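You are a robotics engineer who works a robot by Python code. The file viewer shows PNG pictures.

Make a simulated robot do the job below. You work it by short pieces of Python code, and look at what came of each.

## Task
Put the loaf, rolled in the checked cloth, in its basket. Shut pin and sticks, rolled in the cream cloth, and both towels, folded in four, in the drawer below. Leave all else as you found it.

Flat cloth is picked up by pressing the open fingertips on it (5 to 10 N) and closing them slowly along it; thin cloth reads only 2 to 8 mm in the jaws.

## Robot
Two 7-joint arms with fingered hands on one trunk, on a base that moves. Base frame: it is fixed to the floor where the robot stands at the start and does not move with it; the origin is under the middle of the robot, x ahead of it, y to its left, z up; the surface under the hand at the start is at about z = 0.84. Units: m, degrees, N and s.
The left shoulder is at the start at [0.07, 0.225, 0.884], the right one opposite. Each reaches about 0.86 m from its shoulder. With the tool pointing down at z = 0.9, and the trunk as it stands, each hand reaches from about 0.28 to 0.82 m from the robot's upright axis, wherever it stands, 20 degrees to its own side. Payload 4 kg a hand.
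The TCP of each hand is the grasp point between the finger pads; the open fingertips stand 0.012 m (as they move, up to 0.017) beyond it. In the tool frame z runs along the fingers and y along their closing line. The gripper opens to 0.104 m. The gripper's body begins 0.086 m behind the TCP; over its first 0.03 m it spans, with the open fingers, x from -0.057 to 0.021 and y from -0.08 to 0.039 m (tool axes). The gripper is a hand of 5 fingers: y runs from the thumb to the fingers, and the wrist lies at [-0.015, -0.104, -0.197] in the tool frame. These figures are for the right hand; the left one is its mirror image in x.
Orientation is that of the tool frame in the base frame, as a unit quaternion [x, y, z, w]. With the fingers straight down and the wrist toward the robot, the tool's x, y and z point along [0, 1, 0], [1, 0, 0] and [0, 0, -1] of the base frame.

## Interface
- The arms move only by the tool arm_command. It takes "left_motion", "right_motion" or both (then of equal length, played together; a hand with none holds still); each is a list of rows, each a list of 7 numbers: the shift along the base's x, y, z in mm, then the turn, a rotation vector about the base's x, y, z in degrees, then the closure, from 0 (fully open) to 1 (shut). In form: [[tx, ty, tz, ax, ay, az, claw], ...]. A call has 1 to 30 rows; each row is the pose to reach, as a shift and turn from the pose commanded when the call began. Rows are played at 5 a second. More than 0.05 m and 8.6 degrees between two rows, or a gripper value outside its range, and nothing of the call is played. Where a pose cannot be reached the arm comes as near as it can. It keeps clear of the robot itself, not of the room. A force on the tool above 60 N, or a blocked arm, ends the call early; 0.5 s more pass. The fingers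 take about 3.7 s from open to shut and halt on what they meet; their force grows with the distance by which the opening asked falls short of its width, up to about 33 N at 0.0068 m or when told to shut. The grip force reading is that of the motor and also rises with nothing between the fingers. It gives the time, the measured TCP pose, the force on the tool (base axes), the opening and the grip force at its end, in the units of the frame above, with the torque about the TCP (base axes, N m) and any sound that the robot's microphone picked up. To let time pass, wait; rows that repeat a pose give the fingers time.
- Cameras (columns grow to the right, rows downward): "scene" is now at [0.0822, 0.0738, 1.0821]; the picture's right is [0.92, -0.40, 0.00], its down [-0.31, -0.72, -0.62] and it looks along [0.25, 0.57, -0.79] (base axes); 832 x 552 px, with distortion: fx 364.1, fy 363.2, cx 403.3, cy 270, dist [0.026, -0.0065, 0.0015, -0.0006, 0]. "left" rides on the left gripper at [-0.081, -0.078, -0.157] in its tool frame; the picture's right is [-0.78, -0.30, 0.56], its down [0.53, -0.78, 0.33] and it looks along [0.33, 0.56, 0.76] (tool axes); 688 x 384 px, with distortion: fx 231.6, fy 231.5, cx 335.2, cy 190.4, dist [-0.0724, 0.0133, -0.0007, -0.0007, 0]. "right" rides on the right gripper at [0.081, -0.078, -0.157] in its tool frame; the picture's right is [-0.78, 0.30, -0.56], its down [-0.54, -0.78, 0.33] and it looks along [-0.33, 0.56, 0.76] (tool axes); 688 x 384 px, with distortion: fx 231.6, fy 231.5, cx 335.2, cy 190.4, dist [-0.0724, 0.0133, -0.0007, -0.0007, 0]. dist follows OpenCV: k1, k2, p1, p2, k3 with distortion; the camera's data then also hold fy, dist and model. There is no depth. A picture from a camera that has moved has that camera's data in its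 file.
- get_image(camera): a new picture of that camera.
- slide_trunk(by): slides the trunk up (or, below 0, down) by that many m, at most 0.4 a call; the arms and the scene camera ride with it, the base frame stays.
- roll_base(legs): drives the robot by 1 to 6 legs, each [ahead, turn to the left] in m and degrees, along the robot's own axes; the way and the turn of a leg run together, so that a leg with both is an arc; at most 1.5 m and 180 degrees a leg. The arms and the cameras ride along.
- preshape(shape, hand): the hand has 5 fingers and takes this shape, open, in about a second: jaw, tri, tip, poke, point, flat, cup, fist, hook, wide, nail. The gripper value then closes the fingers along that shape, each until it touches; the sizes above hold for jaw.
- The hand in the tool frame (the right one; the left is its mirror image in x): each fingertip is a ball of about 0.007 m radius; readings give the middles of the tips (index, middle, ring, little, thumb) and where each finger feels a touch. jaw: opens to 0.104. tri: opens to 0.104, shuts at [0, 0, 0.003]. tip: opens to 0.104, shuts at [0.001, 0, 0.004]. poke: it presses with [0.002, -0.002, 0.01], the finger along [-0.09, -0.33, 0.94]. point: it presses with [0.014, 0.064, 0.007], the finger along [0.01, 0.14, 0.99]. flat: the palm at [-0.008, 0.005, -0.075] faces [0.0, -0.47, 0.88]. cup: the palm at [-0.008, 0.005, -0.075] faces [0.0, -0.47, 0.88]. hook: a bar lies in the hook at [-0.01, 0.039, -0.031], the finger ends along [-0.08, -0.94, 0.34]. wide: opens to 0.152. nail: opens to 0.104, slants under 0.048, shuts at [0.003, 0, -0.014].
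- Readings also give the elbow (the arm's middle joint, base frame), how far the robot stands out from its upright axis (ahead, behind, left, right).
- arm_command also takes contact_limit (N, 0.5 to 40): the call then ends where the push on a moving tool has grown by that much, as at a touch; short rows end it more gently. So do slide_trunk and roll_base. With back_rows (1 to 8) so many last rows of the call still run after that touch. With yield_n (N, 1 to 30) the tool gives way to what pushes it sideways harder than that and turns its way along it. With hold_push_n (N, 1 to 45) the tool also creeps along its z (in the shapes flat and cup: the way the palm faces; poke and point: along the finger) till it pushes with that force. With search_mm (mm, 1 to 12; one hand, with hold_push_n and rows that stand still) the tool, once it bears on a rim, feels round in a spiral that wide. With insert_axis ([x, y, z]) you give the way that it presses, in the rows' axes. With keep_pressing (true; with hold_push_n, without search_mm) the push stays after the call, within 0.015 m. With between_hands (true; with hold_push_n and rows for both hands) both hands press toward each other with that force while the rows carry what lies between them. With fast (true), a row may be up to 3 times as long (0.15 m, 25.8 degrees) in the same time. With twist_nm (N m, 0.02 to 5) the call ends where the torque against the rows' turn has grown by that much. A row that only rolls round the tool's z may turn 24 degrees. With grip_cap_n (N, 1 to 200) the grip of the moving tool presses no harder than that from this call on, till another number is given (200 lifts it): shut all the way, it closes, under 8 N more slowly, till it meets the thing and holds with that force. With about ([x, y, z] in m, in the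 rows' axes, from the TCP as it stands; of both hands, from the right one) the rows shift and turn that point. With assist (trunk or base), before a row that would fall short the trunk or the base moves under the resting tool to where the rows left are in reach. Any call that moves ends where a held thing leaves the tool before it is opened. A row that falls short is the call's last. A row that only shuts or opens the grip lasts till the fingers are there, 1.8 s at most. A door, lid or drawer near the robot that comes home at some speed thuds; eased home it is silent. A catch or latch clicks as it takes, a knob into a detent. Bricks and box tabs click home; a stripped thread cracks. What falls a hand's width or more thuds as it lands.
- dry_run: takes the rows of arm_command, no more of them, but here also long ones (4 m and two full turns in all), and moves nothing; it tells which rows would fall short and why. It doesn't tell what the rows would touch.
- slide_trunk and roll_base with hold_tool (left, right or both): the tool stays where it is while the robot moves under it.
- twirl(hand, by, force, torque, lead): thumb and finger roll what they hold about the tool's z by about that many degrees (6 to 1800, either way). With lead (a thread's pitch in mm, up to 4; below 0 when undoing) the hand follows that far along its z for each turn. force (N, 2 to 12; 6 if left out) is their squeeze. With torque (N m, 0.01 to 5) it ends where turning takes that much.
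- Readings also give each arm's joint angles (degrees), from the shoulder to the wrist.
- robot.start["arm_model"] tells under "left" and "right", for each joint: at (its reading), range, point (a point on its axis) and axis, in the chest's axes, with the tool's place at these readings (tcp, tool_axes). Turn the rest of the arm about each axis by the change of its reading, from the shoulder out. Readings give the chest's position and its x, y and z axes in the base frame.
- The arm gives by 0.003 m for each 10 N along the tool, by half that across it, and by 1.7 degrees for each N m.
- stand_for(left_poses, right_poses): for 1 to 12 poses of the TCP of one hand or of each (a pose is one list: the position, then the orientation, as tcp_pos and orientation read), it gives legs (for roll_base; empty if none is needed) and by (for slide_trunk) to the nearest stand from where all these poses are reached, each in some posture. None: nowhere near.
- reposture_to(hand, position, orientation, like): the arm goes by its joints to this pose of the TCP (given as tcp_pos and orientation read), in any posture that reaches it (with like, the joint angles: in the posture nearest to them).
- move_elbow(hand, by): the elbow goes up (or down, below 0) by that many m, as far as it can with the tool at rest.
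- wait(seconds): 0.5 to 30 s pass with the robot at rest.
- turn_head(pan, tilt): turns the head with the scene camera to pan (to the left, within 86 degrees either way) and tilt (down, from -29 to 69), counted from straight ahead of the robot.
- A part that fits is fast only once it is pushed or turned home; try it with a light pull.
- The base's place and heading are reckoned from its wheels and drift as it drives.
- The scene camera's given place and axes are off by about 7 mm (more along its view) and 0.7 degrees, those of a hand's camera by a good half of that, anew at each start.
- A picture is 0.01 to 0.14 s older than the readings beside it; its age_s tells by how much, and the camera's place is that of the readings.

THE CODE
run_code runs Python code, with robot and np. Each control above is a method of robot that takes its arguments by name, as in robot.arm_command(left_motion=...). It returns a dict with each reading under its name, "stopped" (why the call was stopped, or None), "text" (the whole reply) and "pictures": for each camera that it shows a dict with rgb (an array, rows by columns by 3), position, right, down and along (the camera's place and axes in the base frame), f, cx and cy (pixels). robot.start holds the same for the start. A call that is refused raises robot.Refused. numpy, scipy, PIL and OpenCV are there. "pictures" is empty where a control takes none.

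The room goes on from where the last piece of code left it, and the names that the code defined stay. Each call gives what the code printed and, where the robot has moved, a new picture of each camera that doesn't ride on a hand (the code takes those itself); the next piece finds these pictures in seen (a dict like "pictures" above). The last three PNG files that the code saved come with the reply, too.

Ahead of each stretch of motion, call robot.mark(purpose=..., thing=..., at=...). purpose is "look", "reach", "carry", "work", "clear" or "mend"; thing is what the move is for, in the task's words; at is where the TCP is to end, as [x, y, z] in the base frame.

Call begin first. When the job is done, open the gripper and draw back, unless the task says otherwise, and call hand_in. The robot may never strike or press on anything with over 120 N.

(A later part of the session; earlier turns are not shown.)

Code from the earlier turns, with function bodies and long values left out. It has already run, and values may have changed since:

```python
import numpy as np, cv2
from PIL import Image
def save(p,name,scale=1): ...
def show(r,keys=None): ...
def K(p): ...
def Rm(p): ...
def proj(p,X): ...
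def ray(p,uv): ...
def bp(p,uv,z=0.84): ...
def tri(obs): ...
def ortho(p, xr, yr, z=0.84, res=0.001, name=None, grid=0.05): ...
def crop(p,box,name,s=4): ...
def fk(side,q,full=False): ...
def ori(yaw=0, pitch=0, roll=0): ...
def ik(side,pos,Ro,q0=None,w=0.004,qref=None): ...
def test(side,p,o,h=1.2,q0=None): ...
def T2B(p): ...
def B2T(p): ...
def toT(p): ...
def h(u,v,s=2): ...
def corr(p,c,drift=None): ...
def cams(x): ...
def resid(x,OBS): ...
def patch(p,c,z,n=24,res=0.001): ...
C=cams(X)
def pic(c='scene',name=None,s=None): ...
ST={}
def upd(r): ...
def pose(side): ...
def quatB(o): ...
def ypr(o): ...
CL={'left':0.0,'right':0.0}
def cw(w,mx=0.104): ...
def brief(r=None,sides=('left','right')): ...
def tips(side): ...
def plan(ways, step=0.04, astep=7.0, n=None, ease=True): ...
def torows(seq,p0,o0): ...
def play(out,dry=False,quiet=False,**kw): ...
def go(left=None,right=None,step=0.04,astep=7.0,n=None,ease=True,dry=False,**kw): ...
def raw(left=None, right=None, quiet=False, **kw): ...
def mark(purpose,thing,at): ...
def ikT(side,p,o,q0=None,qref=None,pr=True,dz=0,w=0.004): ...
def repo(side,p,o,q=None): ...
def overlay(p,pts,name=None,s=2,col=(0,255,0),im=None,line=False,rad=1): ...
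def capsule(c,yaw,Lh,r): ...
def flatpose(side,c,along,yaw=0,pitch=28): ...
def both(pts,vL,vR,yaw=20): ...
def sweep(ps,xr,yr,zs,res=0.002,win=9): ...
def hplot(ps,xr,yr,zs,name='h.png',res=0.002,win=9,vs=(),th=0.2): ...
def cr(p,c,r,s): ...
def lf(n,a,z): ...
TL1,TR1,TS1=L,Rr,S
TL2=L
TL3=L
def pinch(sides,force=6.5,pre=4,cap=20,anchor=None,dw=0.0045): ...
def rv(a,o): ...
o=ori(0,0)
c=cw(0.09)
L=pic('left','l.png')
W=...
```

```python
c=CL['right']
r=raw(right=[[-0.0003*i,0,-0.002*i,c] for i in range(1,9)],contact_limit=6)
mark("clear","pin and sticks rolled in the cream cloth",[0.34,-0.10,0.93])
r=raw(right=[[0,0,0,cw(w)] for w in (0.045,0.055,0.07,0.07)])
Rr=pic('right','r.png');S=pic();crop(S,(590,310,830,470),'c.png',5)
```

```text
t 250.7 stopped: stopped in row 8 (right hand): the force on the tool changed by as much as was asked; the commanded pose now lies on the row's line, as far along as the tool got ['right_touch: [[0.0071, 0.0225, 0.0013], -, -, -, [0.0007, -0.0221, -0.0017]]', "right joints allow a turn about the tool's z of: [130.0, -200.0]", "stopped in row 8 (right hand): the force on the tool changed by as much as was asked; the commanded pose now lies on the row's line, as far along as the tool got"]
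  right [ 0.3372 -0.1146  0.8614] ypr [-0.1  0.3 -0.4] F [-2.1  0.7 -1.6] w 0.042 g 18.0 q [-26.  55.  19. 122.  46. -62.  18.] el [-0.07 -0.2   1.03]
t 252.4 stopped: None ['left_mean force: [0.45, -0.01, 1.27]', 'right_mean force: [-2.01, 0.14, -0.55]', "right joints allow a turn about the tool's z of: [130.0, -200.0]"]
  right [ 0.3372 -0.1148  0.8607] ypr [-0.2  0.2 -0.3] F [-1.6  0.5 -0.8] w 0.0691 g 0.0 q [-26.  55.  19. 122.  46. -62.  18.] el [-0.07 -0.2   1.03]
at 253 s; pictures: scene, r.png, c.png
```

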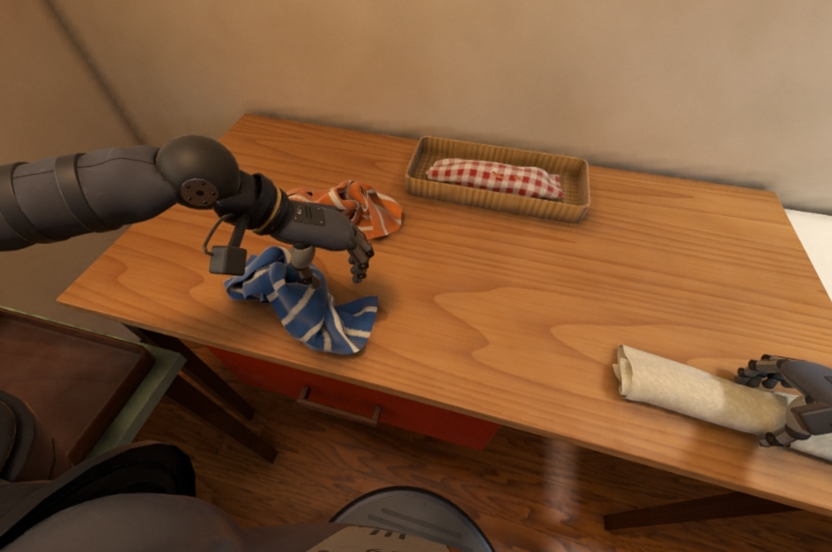

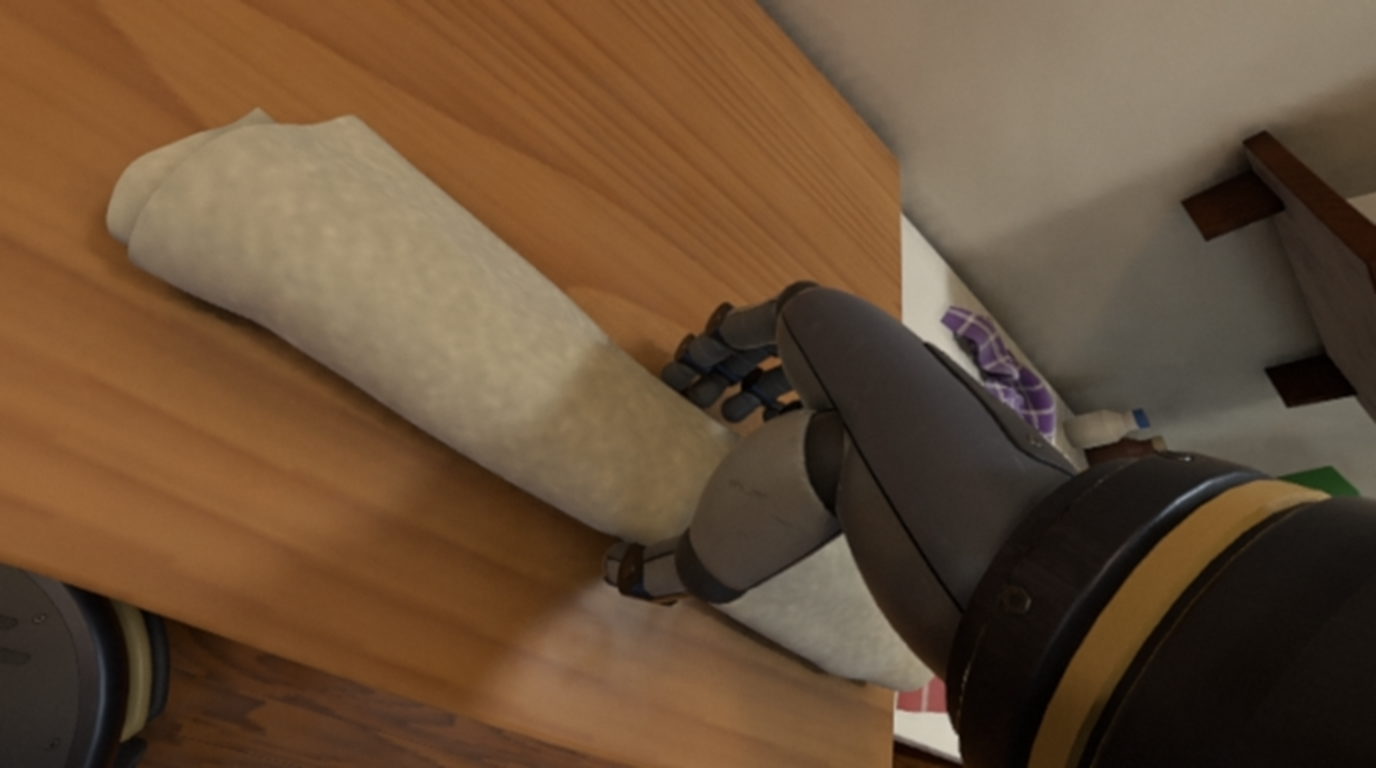

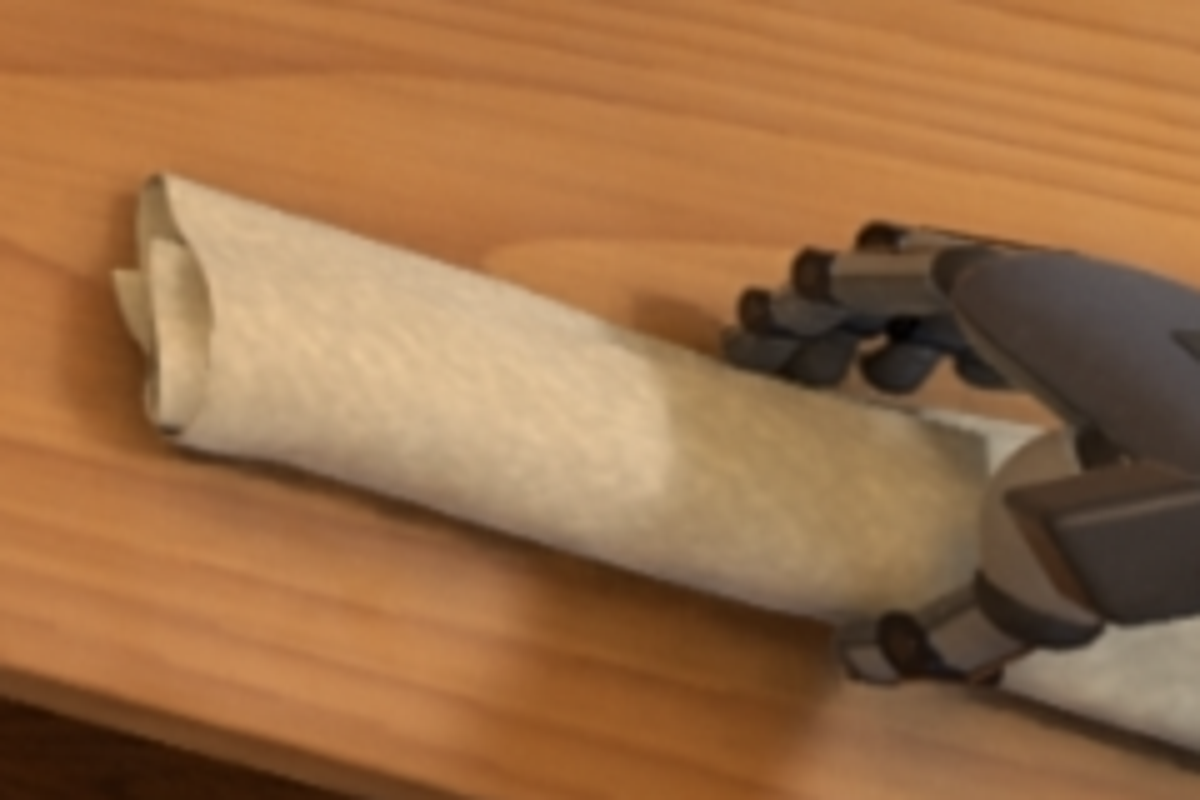

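```python
r=raw(right=[[-0.004,0,0.002,cw(w)] for w in (0.092,0.092,0.092)])
R2=pic('right');S2_=pic()
a=ortho(Rr,(0.26,0.42),(-0.32,0.1),z=0.86,res=0.0005,grid=0.02);b=ortho(R2,(0.26,0.42),(-0.32,0.1),z=0.86,res=0.0005,grid=0.02)
Image.fromarray(np.vstack([a,b])).save('o1.png')
```

```text
t 253.6 stopped: None ['left_mean force: [0.86, -0.35, 1.6]', 'right_mean force: [-1.55, -0.13, -0.71]', "right joints allow a turn about the tool's z of: [120.0, -200.0]"]
  right [ 0.3332 -0.115   0.8628] ypr [-0.2  0.2 -0.3] F [-1.4  0.3 -0.7] w 0.0914 g 0.1 q [-27.  55.  20. 123.  47. -62.  18.] el [-0.07 -0.2   1.03]
at 254 s; pictures: scene, o1.png
```

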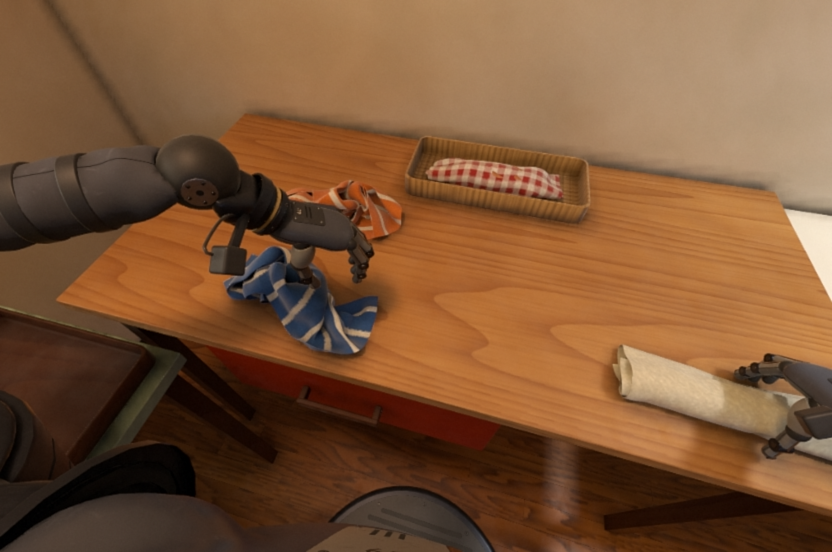

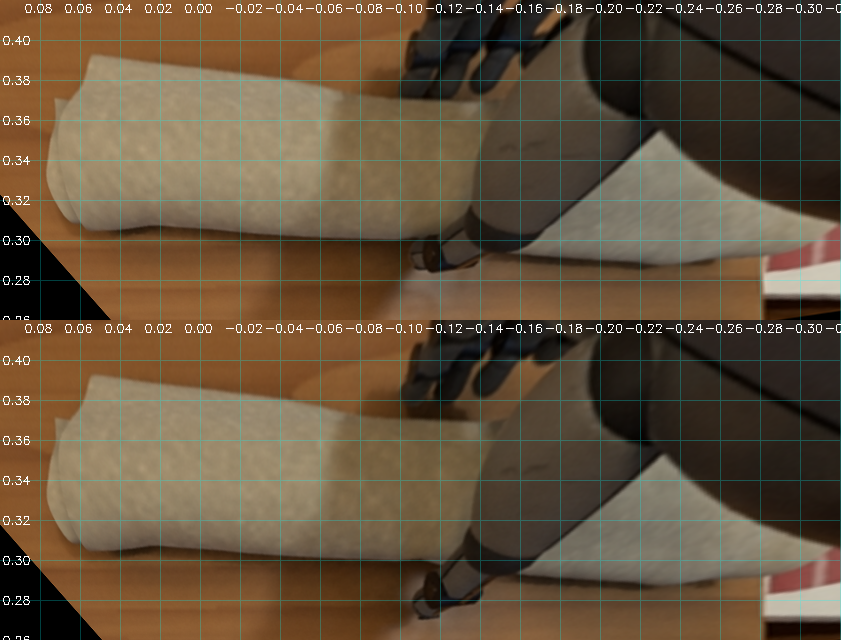

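```python
S=pic()
ims=[ortho(p,(0.24,0.48),(0.43,0.78),z=0.865,res=0.00045,grid=0.02) for p in (TL1,TL3)]
ims2=[ortho(p,(0.24,0.48),(0.43,0.78),z=0.865,res=0.00045,grid=0.02) for p in (L,C['R4'])]
Image.fromarray(np.vstack([np.hstack(ims),np.hstack(ims2)])).save('o1.png')
print('B',tri([(TL1,h(1065,712)),(TL3,h(778,281))]))
print('B edge',tri([(TL1,h(1078,656)),(TL3,h(797,152))]))
print('C',tri([(TL1,h(793,560)),(TL3,h(653,324)),(TL2,h(730,545))]))
print('D',tri([(TL1,h(820,717)),(TL3,h(668,429))]))
print('A',tri([(TR1,h(434,491)),(S,(377,296)),(L,h(705,451))]))
H,Q=hplot([TL1,TL3,L,S],(0.24,0.48),(0.43,0.78),np.arange(0.83,0.93,0.002),vs=(0.47,0.52,0.58,0.62,0.65,0.68),th=0.25,res=0.0015)
```

```text
B (array([0.3456, 0.6562, 0.9036]), [6.02445079932663e-05, 6.024450799337316e-05])
B edge (array([0.3609, 0.6357, 0.9372]), [0.010804317813485053, 0.010804317813484903])
C (array([0.4264, 0.7358, 0.8432]), [0.0005705536822769253, 0.0013850172702958526, 0.0008472093330587642])
D (array([0.3554, 0.7548, 0.8405]), [0.0006904423320057751, 0.0006904423320059943])
A (array([0.3932, 0.466 , 0.8429]), [0.0009424086036424347, 0.0003212127353969251, 0.0008235927780109063])
at 254 s; pictures: o1.png, h.png
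```

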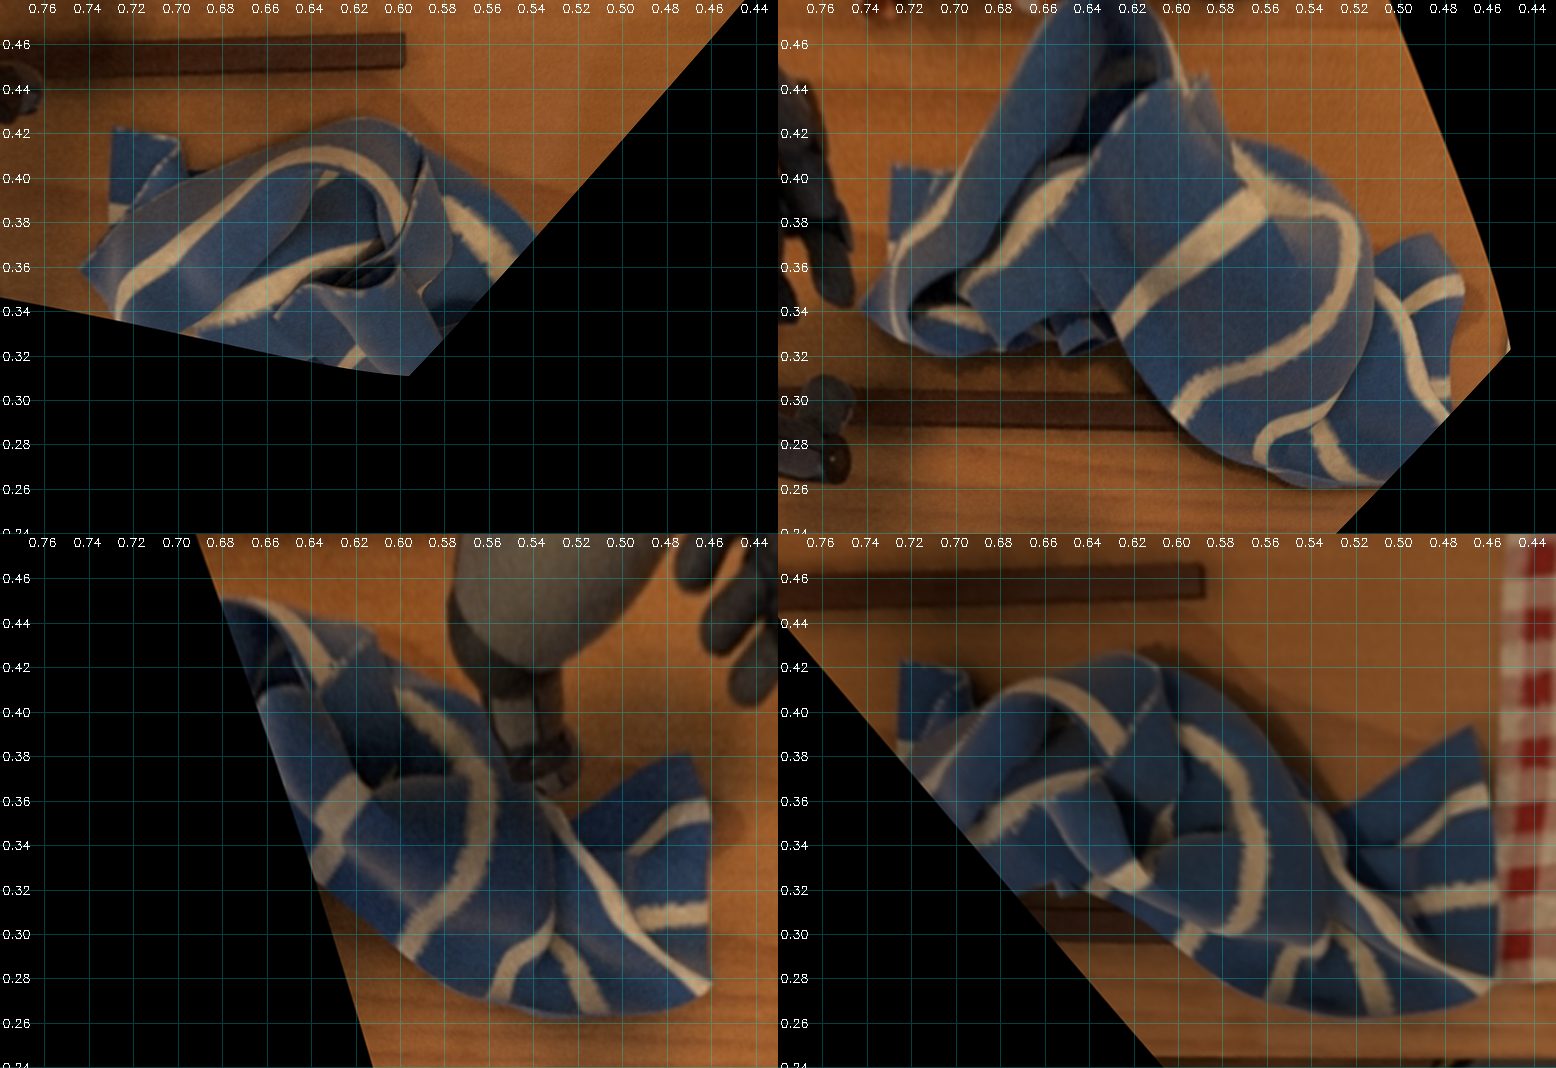

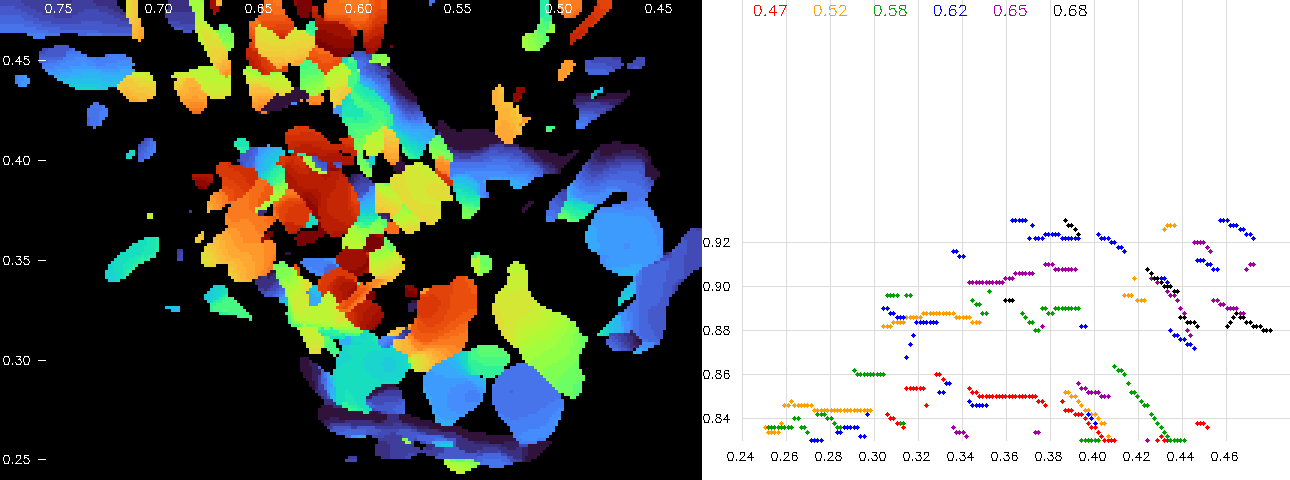

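```python
def crg(p,box,s,gam=0.7,step=10):
    x0,y0,x1,y1=box
    im=np.array(Image.fromarray(p['rgb']).crop(box).resize(((x1-x0)*s,(y1-y0)*s),Image.BICUBIC));im=(255*(im/255)**gam).astype(np.uint8)
    for x in range(-(-x0//step)*step,x1,step):
        a=int((x-x0+.5)*s);cv2.line(im,(a,0),(a,6),(255,255,0));
        if x%(2*step)==0: cv2.putText(im,str(x),(a-14,20),0,0.45,(255,255,0),1)
    for y in range(-(-y0//step)*step,y1,step):
        a=int((y-y0+.5)*s);cv2.line(im,(0,a),(6,a),(255,255,0))
        if y%(2*step)==0: cv2.putText(im,str(y),(8,a+4),0,0.45,(255,255,0),1)
    return im
Image.fromarray(np.hstack([crg(TL1,(490,214,688,384),4),crg(TL3,(340,30,538,200),4)])).save('c.png')
Image.fromarray(np.hstack([crg(L,(270,284,420,384),5),crg(S,(225,235,345,315),6)[:500].repeat(1,0) if False else np.pad(crg(S,(225,235,345,315),6),((0,20),(0,0),(0,0)))])).save('c2.png')
print(TL1['position'],TL3['position'],L['position'])
```

```text
[0.3868 0.6544 1.0971] [0.2238 0.6534 1.0558] [0.2209 0.527  1.1311]
at 254 s; pictures: c.png, c2.png
```

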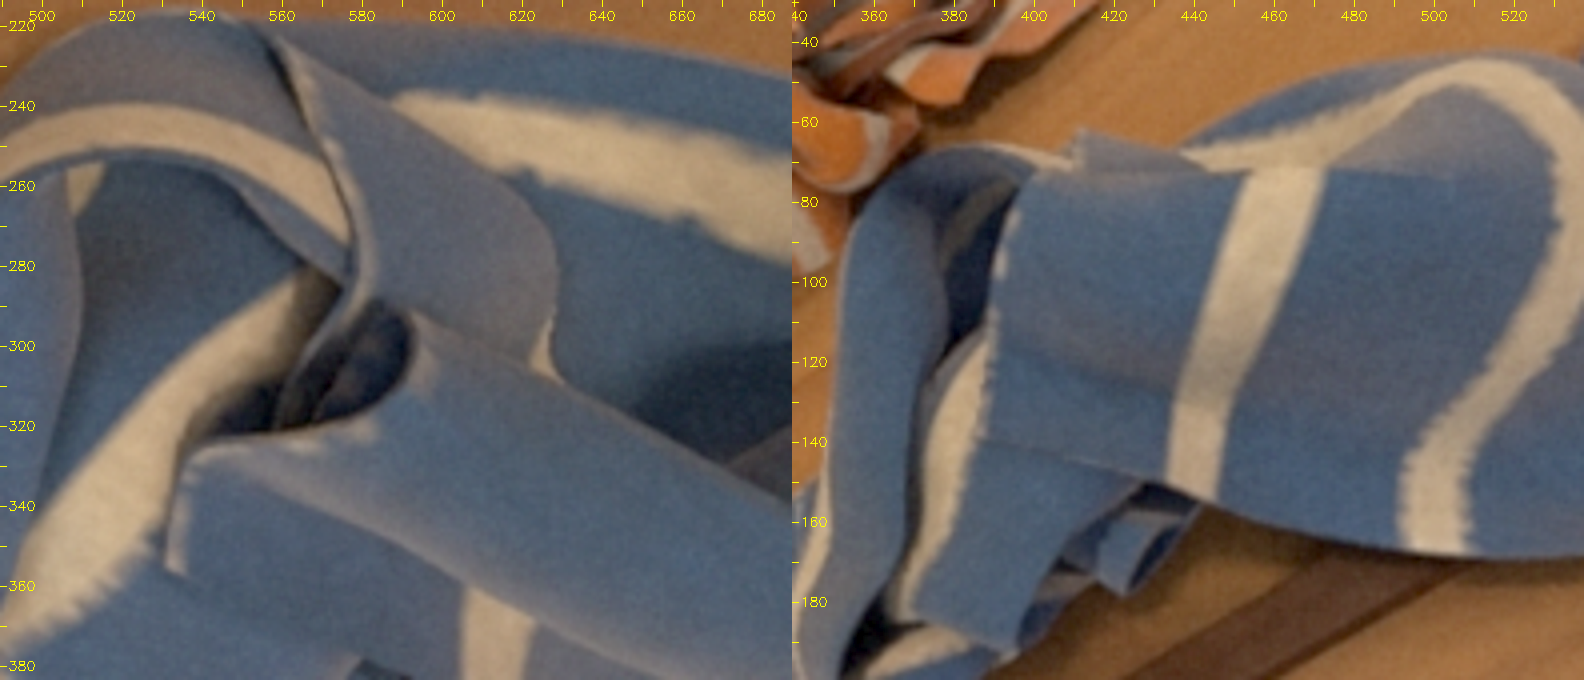

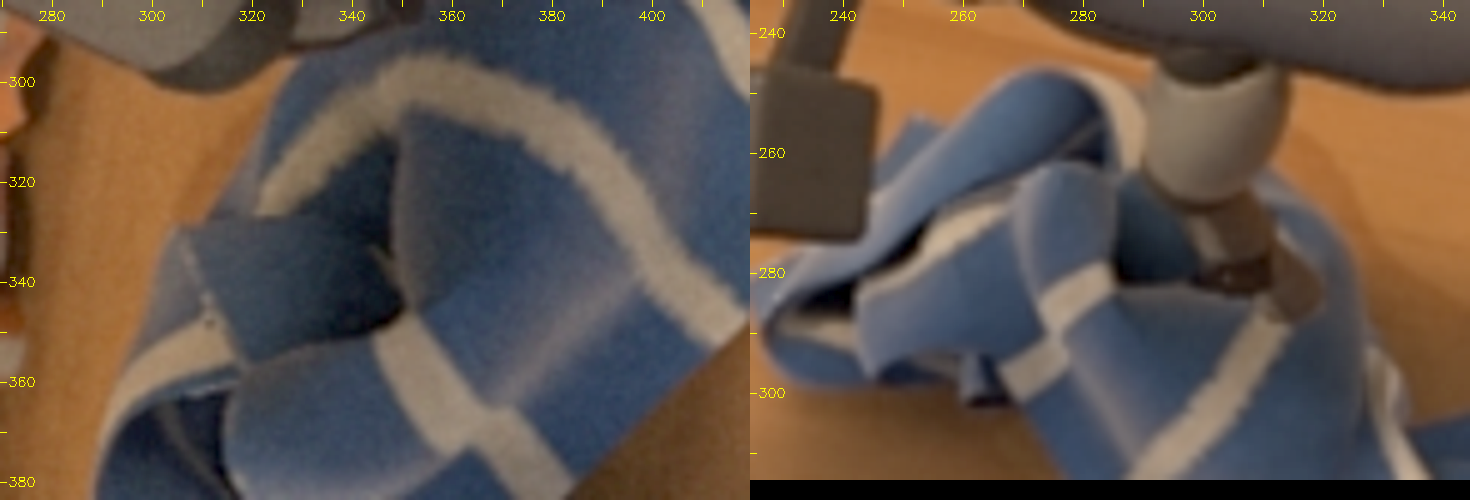

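```python
def curve3(p1,pts1,p2,poly2):
    poly2=np.array(poly2,float);d=np.r_[0,np.cumsum(np.linalg.norm(np.diff(poly2,axis=0),axis=1))];t=np.linspace(0,d[-1],150)
    c=np.c_[np.interp(t,d,poly2[:,0]),np.interp(t,d,poly2[:,1])];r2=ray(p2,c);b=p2['position']-p1['position']
    for a in pts1:
        n=np.cross(b,ray(p1,a)[0]);n/=np.linalg.norm(n);i=np.abs(r2@n).argmin();X_,e=tri([(p1,a),(p2,c[i])]);print(a,np.round(c[i]),X_,round(e[0],4))
print('hem');curve3(TL1,[(531,355),(533,340),(539,325),(560,321),(580,318),(591,305)],TL3,[(388,140),(389,120),(391,100),(396,80),(400,73),(410,72)])
print('lower edge');curve3(TL1,[(545,363),(560,370),(575,377)],TL3,[(388,140),(410,145),(433,151),(446,155)])
print('stripe');curve3(TL1,[(605,360),(605,375),(606,383)],TL3,[(452,72),(444,100),(436,125),(433,150)])
print('lower layer stripe');curve3(TL1,[(500,368),(515,358),(528,348)],TL3,[(370,182),(378,165),(385,145),(388,135)])
print('stripe far',tri([(L,(345,351)),(S,(284,278))]),tri([(L,(351,345)),(S,(285,283))]))
```

```text
hem
(531, 355) [388. 140.] [0.3461 0.6566 0.9037] 0.0001
(533, 340) [389. 129.] [0.3531 0.6513 0.9057] 0.0
(539, 325) [389. 115.] [0.3599 0.6442 0.9111] 0.0
(560, 321) [392.  96.] [0.3606 0.6353 0.9251] 0.0
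(580, 318) [396.  81.] [0.3607 0.6282 0.9342] 0.0001
(591, 305) [402.  73.] [0.364  0.6208 0.9338] 0.0
lower edge
(545, 363) [396. 142.] [0.3406 0.6524 0.9029] 0.0
(560, 370) [406. 144.] [0.3352 0.6474 0.9001] 0.0
(575, 377) [415. 146.] [0.3301 0.6427 0.8975] 0.0
stripe
(605, 360) [435. 133.] [0.3329 0.6245 0.8927] 0.0
(605, 375) [434. 141.] [0.327  0.6292 0.8927] 0.0
(606, 383) [434. 145.] [0.324  0.6313 0.8933] 0.0
lower layer stripe
(500, 368) [377. 168.] [0.3408 0.6779 0.8886] 0.0
(515, 358) [383. 152.] [0.3453 0.666  0.896 ] 0.0
(528, 348) [387. 138.] [0.3495 0.6561 0.9024] 0.0
stripe far (array([0.3354, 0.5978, 0.9295]), [0.0001010504821536753, 0.00010105048215374982]) (array([0.3274, 0.591 , 0.9313]), [0.001372199227221635, 0.0013721992272215312])
at 254 s; pictures: none, as the robot has not moved
```

```python
mark("reach","the blue towel",[0.364,0.479,0.853])
oA=ori(103,0.5);oB=ori(-40,52);cA=cw(0.04);cB=cw(0.028)
fB=np.array([0.766,-0.643,0]);PB=np.array([0.336,0.620,0.893])
Rw=[([0.335,-0.112,0.92],ori(3,0),cw(0.09)),([0.37,0.10,0.96],ori(45,0),cw(0.07)),([0.37,0.40,0.945],ori(95,0),cw(0.05)),([0.364,0.477,0.895],oA,cA)]
Lw=[([0.32,0.54,0.98],ori(-55,8),cw(0.04)),([0.30,0.62,0.975],ori(-47,30),cw(0.035)),([0.28,0.665,0.935],ori(-40,48),cB),(PB-0.055*fB+[0,0,0.004],oB,cB)]
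ikT('left',PB,oB,ST['left_joint angles']);ikT('right',[0.364,0.479,0.853],oA,ST['right_joint angles'])
d=go(left=Lw,right=Rw,dry=True)
if 'every row is in reach' in d['text']:
    r=go(left=Lw,right=Rw,step=0.04)
    L=pic('left','l.png');Rr=pic('right','r.png');S=pic();print(tips('left'),tips('right'))
```

```text
left [0.336 0.62  0.893] [-10.  89. -47. 108.  54.  52.   6.] err 0.000 0.0 elbow [0.02 0.86 1.18]
right [0.364 0.479 0.853] [ 43.  -7. -54.  76.  58. -80. -44.] err 0.000 0.0 elbow [0.23 0.13 0.97]
21 rows; left hand would fall short: row 21 (row 21: joint 2, 3 at its end (1 is at the shoulder); short by 0.006 m and 0.0 degrees; another posture of the arm reaches the last pose; with assist the robot looks for a place from which the rows are in reach)
left fingertips at the last pose, as now bent (base frame): [[0.167, 0.687, 0.917], [0.175, 0.702, 0.918], [0.18, 0.718, 0.92], [0.18, 0.735, 0.929], [0.137, 0.711, 0.871]]
right fingertips at the last pose, as now bent (base frame): [[0.229, 0.588, 0.891], [0.245, 0.595, 0.891], [0.26, 0.602, 0.895], [0.274, 0.608, 0.912], [0.28, 0.493, 0.892]]
at 254 s; pictures: scene
```

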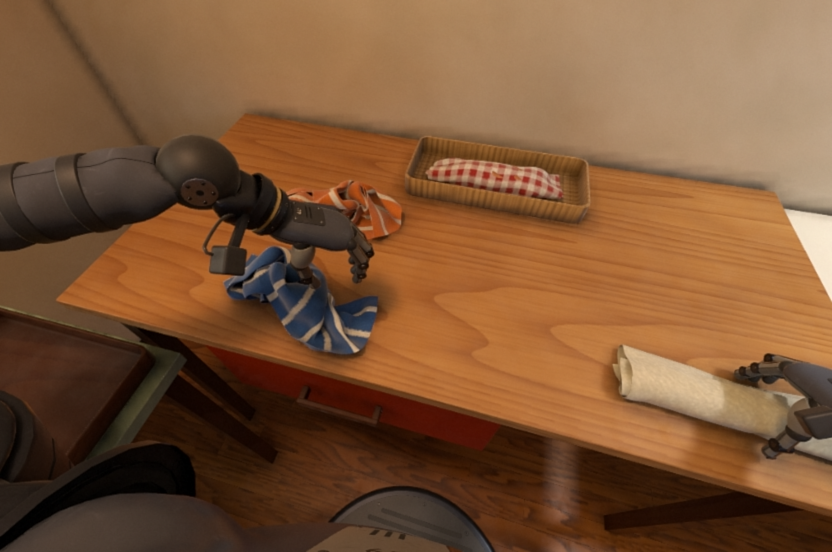

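```python
import inspect
print(brief(ST) if False else '')
S=pic('scene','S.png'); L=pic('left','L.png')
print(Lw); print(Rw)
```

```text
[([0.32, 0.54, 0.98], array([[ 0.8192,  0.568 ,  0.0798],
       [ 0.5736, -0.8112, -0.114 ],
       [ 0.    ,  0.1392, -0.9903]]), 0.6153846153846154), ([0.3, 0.62, 0.975], array([[ 0.7314,  0.5906,  0.341 ],
       [ 0.682 , -0.6334, -0.3657],
       [ 0.    ,  0.5   , -0.866 ]]), 0.6634615384615384), ([0.28, 0.665, 0.935], array([[ 0.6428,  0.5126,  0.5693],
       [ 0.766 , -0.4301, -0.4777],
       [ 0.    ,  0.7431, -0.6691]]), 0.7307692307692307), (array([0.2939, 0.6554, 0.897 ]), array([[ 0.6428,  0.4716,  0.6037],
       [ 0.766 , -0.3957, -0.5065],
       [ 0.    ,  0.788 , -0.6157]]), 0.7307692307692307)]
[([0.335, -0.112, 0.92], array([[-0.0523,  0.9986,  0.    ],
       [ 0.9986,  0.0523,  0.    ],
       [ 0.    ,  0.    , -1.    ]]), 0.13461538461538458), ([0.37, 0.1, 0.96], array([[-0.7071,  0.7071,  0.    ],
       [ 0.7071,  0.7071,  0.    ],
       [ 0.    ,  0.    , -1.    ]]), 0.32692307692307687), ([0.37, 0.4, 0.945], array([[-0.9962, -0.0872,  0.    ],
       [-0.0872,  0.9962,  0.    ],
       [ 0.    ,  0.    , -1.    ]]), 0.5192307692307692), ([0.364, 0.477, 0.895], array([[-0.9744, -0.2249, -0.002 ],
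       [-0.225 ,  0.9743,  0.0085],
       [ 0.    ,  0.0087, -1.    ]]), 0.6153846153846154)]
at 254 s; pictures: S.png, L.png
```

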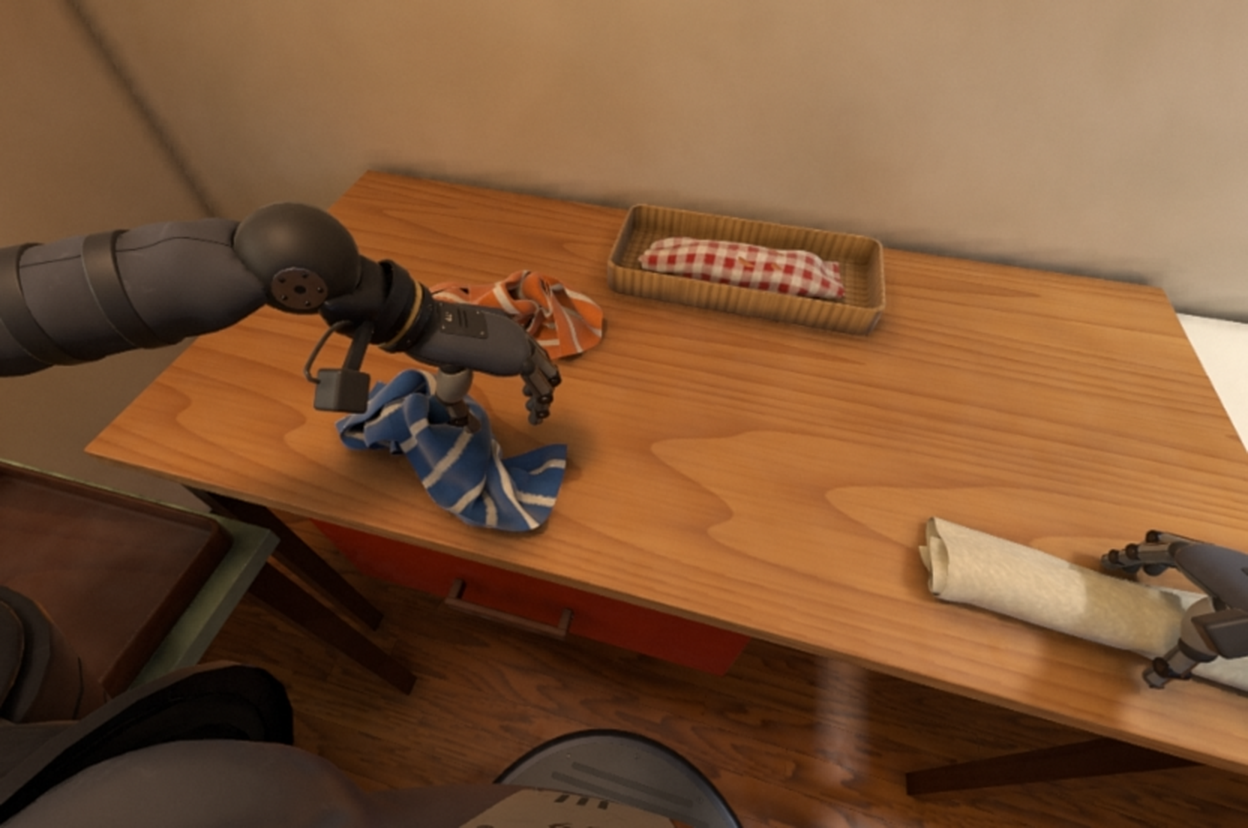

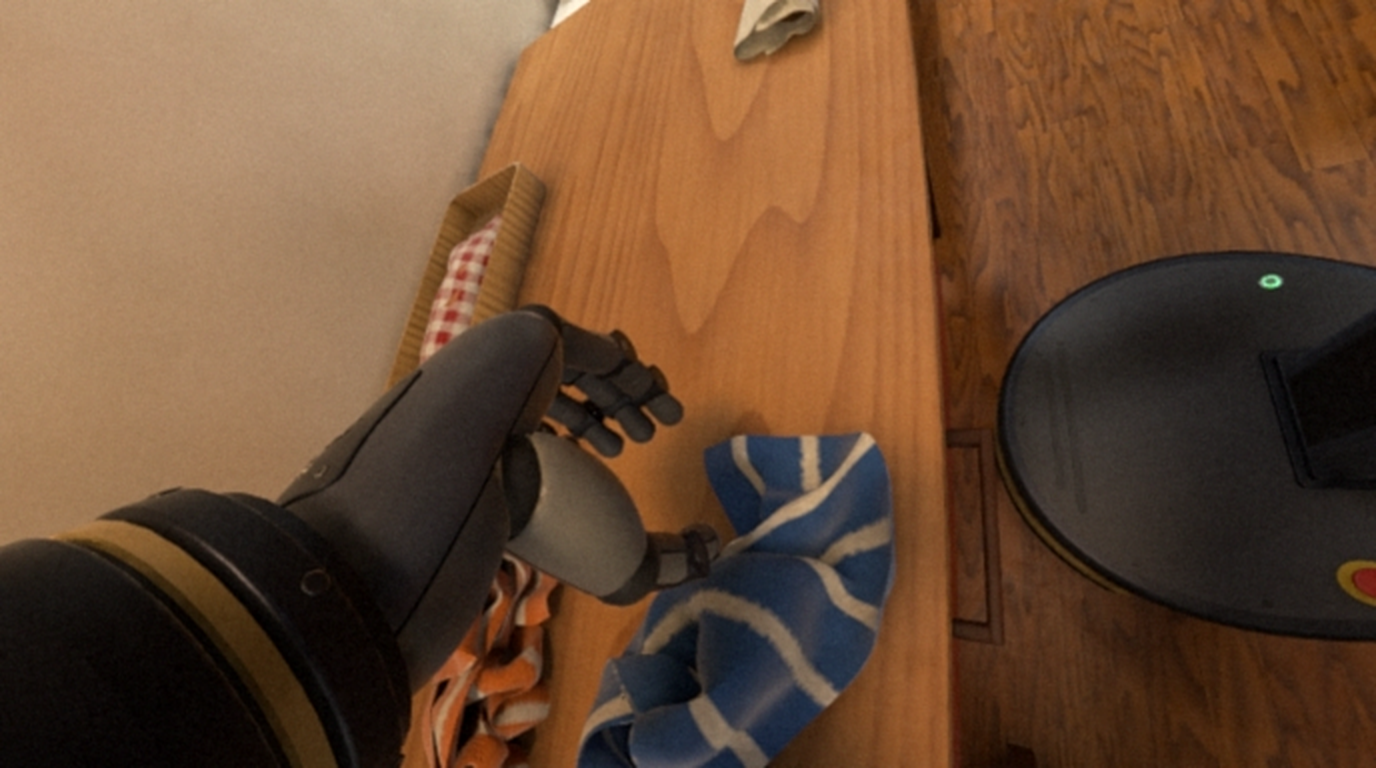

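```python
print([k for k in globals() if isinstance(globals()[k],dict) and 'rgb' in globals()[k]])
print(list(C.keys()))
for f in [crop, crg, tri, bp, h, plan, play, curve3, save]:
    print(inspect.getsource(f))
save(TL1,'a.png',2);save(TL2,'b.png',2);save(TL3,'c.png',2)
brief()
```

```text
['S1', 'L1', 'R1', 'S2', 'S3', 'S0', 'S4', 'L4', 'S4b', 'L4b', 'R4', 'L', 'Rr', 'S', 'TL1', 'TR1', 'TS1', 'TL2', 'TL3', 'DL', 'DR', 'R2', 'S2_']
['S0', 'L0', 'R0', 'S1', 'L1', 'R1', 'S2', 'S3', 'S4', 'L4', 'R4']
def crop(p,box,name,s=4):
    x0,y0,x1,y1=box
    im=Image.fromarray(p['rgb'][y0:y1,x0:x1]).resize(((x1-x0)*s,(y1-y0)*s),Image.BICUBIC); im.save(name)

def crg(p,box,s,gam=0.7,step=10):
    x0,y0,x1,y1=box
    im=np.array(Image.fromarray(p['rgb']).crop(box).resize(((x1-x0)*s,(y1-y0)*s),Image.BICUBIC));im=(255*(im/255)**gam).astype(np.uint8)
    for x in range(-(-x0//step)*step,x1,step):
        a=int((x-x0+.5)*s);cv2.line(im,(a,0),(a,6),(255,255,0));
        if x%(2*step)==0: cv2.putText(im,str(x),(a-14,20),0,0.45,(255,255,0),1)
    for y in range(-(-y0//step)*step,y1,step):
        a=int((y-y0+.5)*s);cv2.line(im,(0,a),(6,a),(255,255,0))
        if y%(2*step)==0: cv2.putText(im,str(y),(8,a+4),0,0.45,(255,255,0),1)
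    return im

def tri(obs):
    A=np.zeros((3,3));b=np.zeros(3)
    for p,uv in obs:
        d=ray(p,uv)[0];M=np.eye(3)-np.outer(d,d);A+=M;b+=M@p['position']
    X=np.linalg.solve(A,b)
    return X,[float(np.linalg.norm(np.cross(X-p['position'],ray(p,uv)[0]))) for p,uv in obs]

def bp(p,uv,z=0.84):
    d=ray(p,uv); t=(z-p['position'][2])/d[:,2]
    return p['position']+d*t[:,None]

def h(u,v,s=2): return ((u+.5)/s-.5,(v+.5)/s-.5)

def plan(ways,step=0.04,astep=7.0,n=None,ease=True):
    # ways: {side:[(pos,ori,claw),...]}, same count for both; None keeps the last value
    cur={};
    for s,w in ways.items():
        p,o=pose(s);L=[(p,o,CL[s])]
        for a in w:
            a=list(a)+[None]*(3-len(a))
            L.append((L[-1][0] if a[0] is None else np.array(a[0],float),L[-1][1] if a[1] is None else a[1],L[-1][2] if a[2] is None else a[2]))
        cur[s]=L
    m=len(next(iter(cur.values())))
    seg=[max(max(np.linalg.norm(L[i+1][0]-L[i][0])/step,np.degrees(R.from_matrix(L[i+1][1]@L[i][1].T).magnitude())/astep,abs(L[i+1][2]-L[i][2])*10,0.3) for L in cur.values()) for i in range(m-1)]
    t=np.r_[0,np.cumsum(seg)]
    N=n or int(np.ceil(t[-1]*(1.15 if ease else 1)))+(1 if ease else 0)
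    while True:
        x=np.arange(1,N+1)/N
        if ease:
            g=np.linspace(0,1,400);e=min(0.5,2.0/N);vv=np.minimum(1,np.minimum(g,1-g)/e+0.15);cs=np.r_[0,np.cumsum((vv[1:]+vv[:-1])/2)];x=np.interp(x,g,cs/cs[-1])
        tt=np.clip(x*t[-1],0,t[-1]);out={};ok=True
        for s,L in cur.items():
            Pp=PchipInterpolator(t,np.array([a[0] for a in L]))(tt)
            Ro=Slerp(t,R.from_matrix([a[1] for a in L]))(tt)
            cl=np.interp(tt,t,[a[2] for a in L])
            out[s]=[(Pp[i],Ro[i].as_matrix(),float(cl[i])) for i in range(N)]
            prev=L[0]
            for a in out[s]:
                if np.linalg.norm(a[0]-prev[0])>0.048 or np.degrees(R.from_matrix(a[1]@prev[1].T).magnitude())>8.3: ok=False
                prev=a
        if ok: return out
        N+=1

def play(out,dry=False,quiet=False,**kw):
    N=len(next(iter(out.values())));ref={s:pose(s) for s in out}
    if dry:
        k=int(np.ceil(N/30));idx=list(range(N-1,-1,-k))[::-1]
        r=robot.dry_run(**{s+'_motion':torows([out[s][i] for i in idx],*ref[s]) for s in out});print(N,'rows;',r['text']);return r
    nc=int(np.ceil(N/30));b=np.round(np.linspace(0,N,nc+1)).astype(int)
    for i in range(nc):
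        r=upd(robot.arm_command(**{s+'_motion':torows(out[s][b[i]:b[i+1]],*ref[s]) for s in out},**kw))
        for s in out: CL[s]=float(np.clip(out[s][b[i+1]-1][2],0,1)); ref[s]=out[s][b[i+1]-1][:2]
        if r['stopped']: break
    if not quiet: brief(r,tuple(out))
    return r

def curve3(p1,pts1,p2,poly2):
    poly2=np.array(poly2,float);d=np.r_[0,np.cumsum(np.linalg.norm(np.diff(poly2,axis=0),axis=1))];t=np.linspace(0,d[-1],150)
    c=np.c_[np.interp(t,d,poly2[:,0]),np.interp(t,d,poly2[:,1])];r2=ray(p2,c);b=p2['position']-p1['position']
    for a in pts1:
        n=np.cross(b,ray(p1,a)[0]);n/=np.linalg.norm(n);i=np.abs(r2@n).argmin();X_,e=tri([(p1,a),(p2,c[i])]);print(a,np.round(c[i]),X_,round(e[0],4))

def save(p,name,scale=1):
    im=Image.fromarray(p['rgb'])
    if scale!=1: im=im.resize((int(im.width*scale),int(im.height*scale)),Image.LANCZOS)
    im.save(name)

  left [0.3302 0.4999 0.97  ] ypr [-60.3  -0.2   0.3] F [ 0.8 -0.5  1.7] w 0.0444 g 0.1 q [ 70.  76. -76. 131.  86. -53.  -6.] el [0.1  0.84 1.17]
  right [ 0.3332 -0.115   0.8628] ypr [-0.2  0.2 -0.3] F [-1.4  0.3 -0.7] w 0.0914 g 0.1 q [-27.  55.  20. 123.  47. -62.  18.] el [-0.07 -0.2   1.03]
at 254 s; pictures: a.png, b.png, c.png
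```

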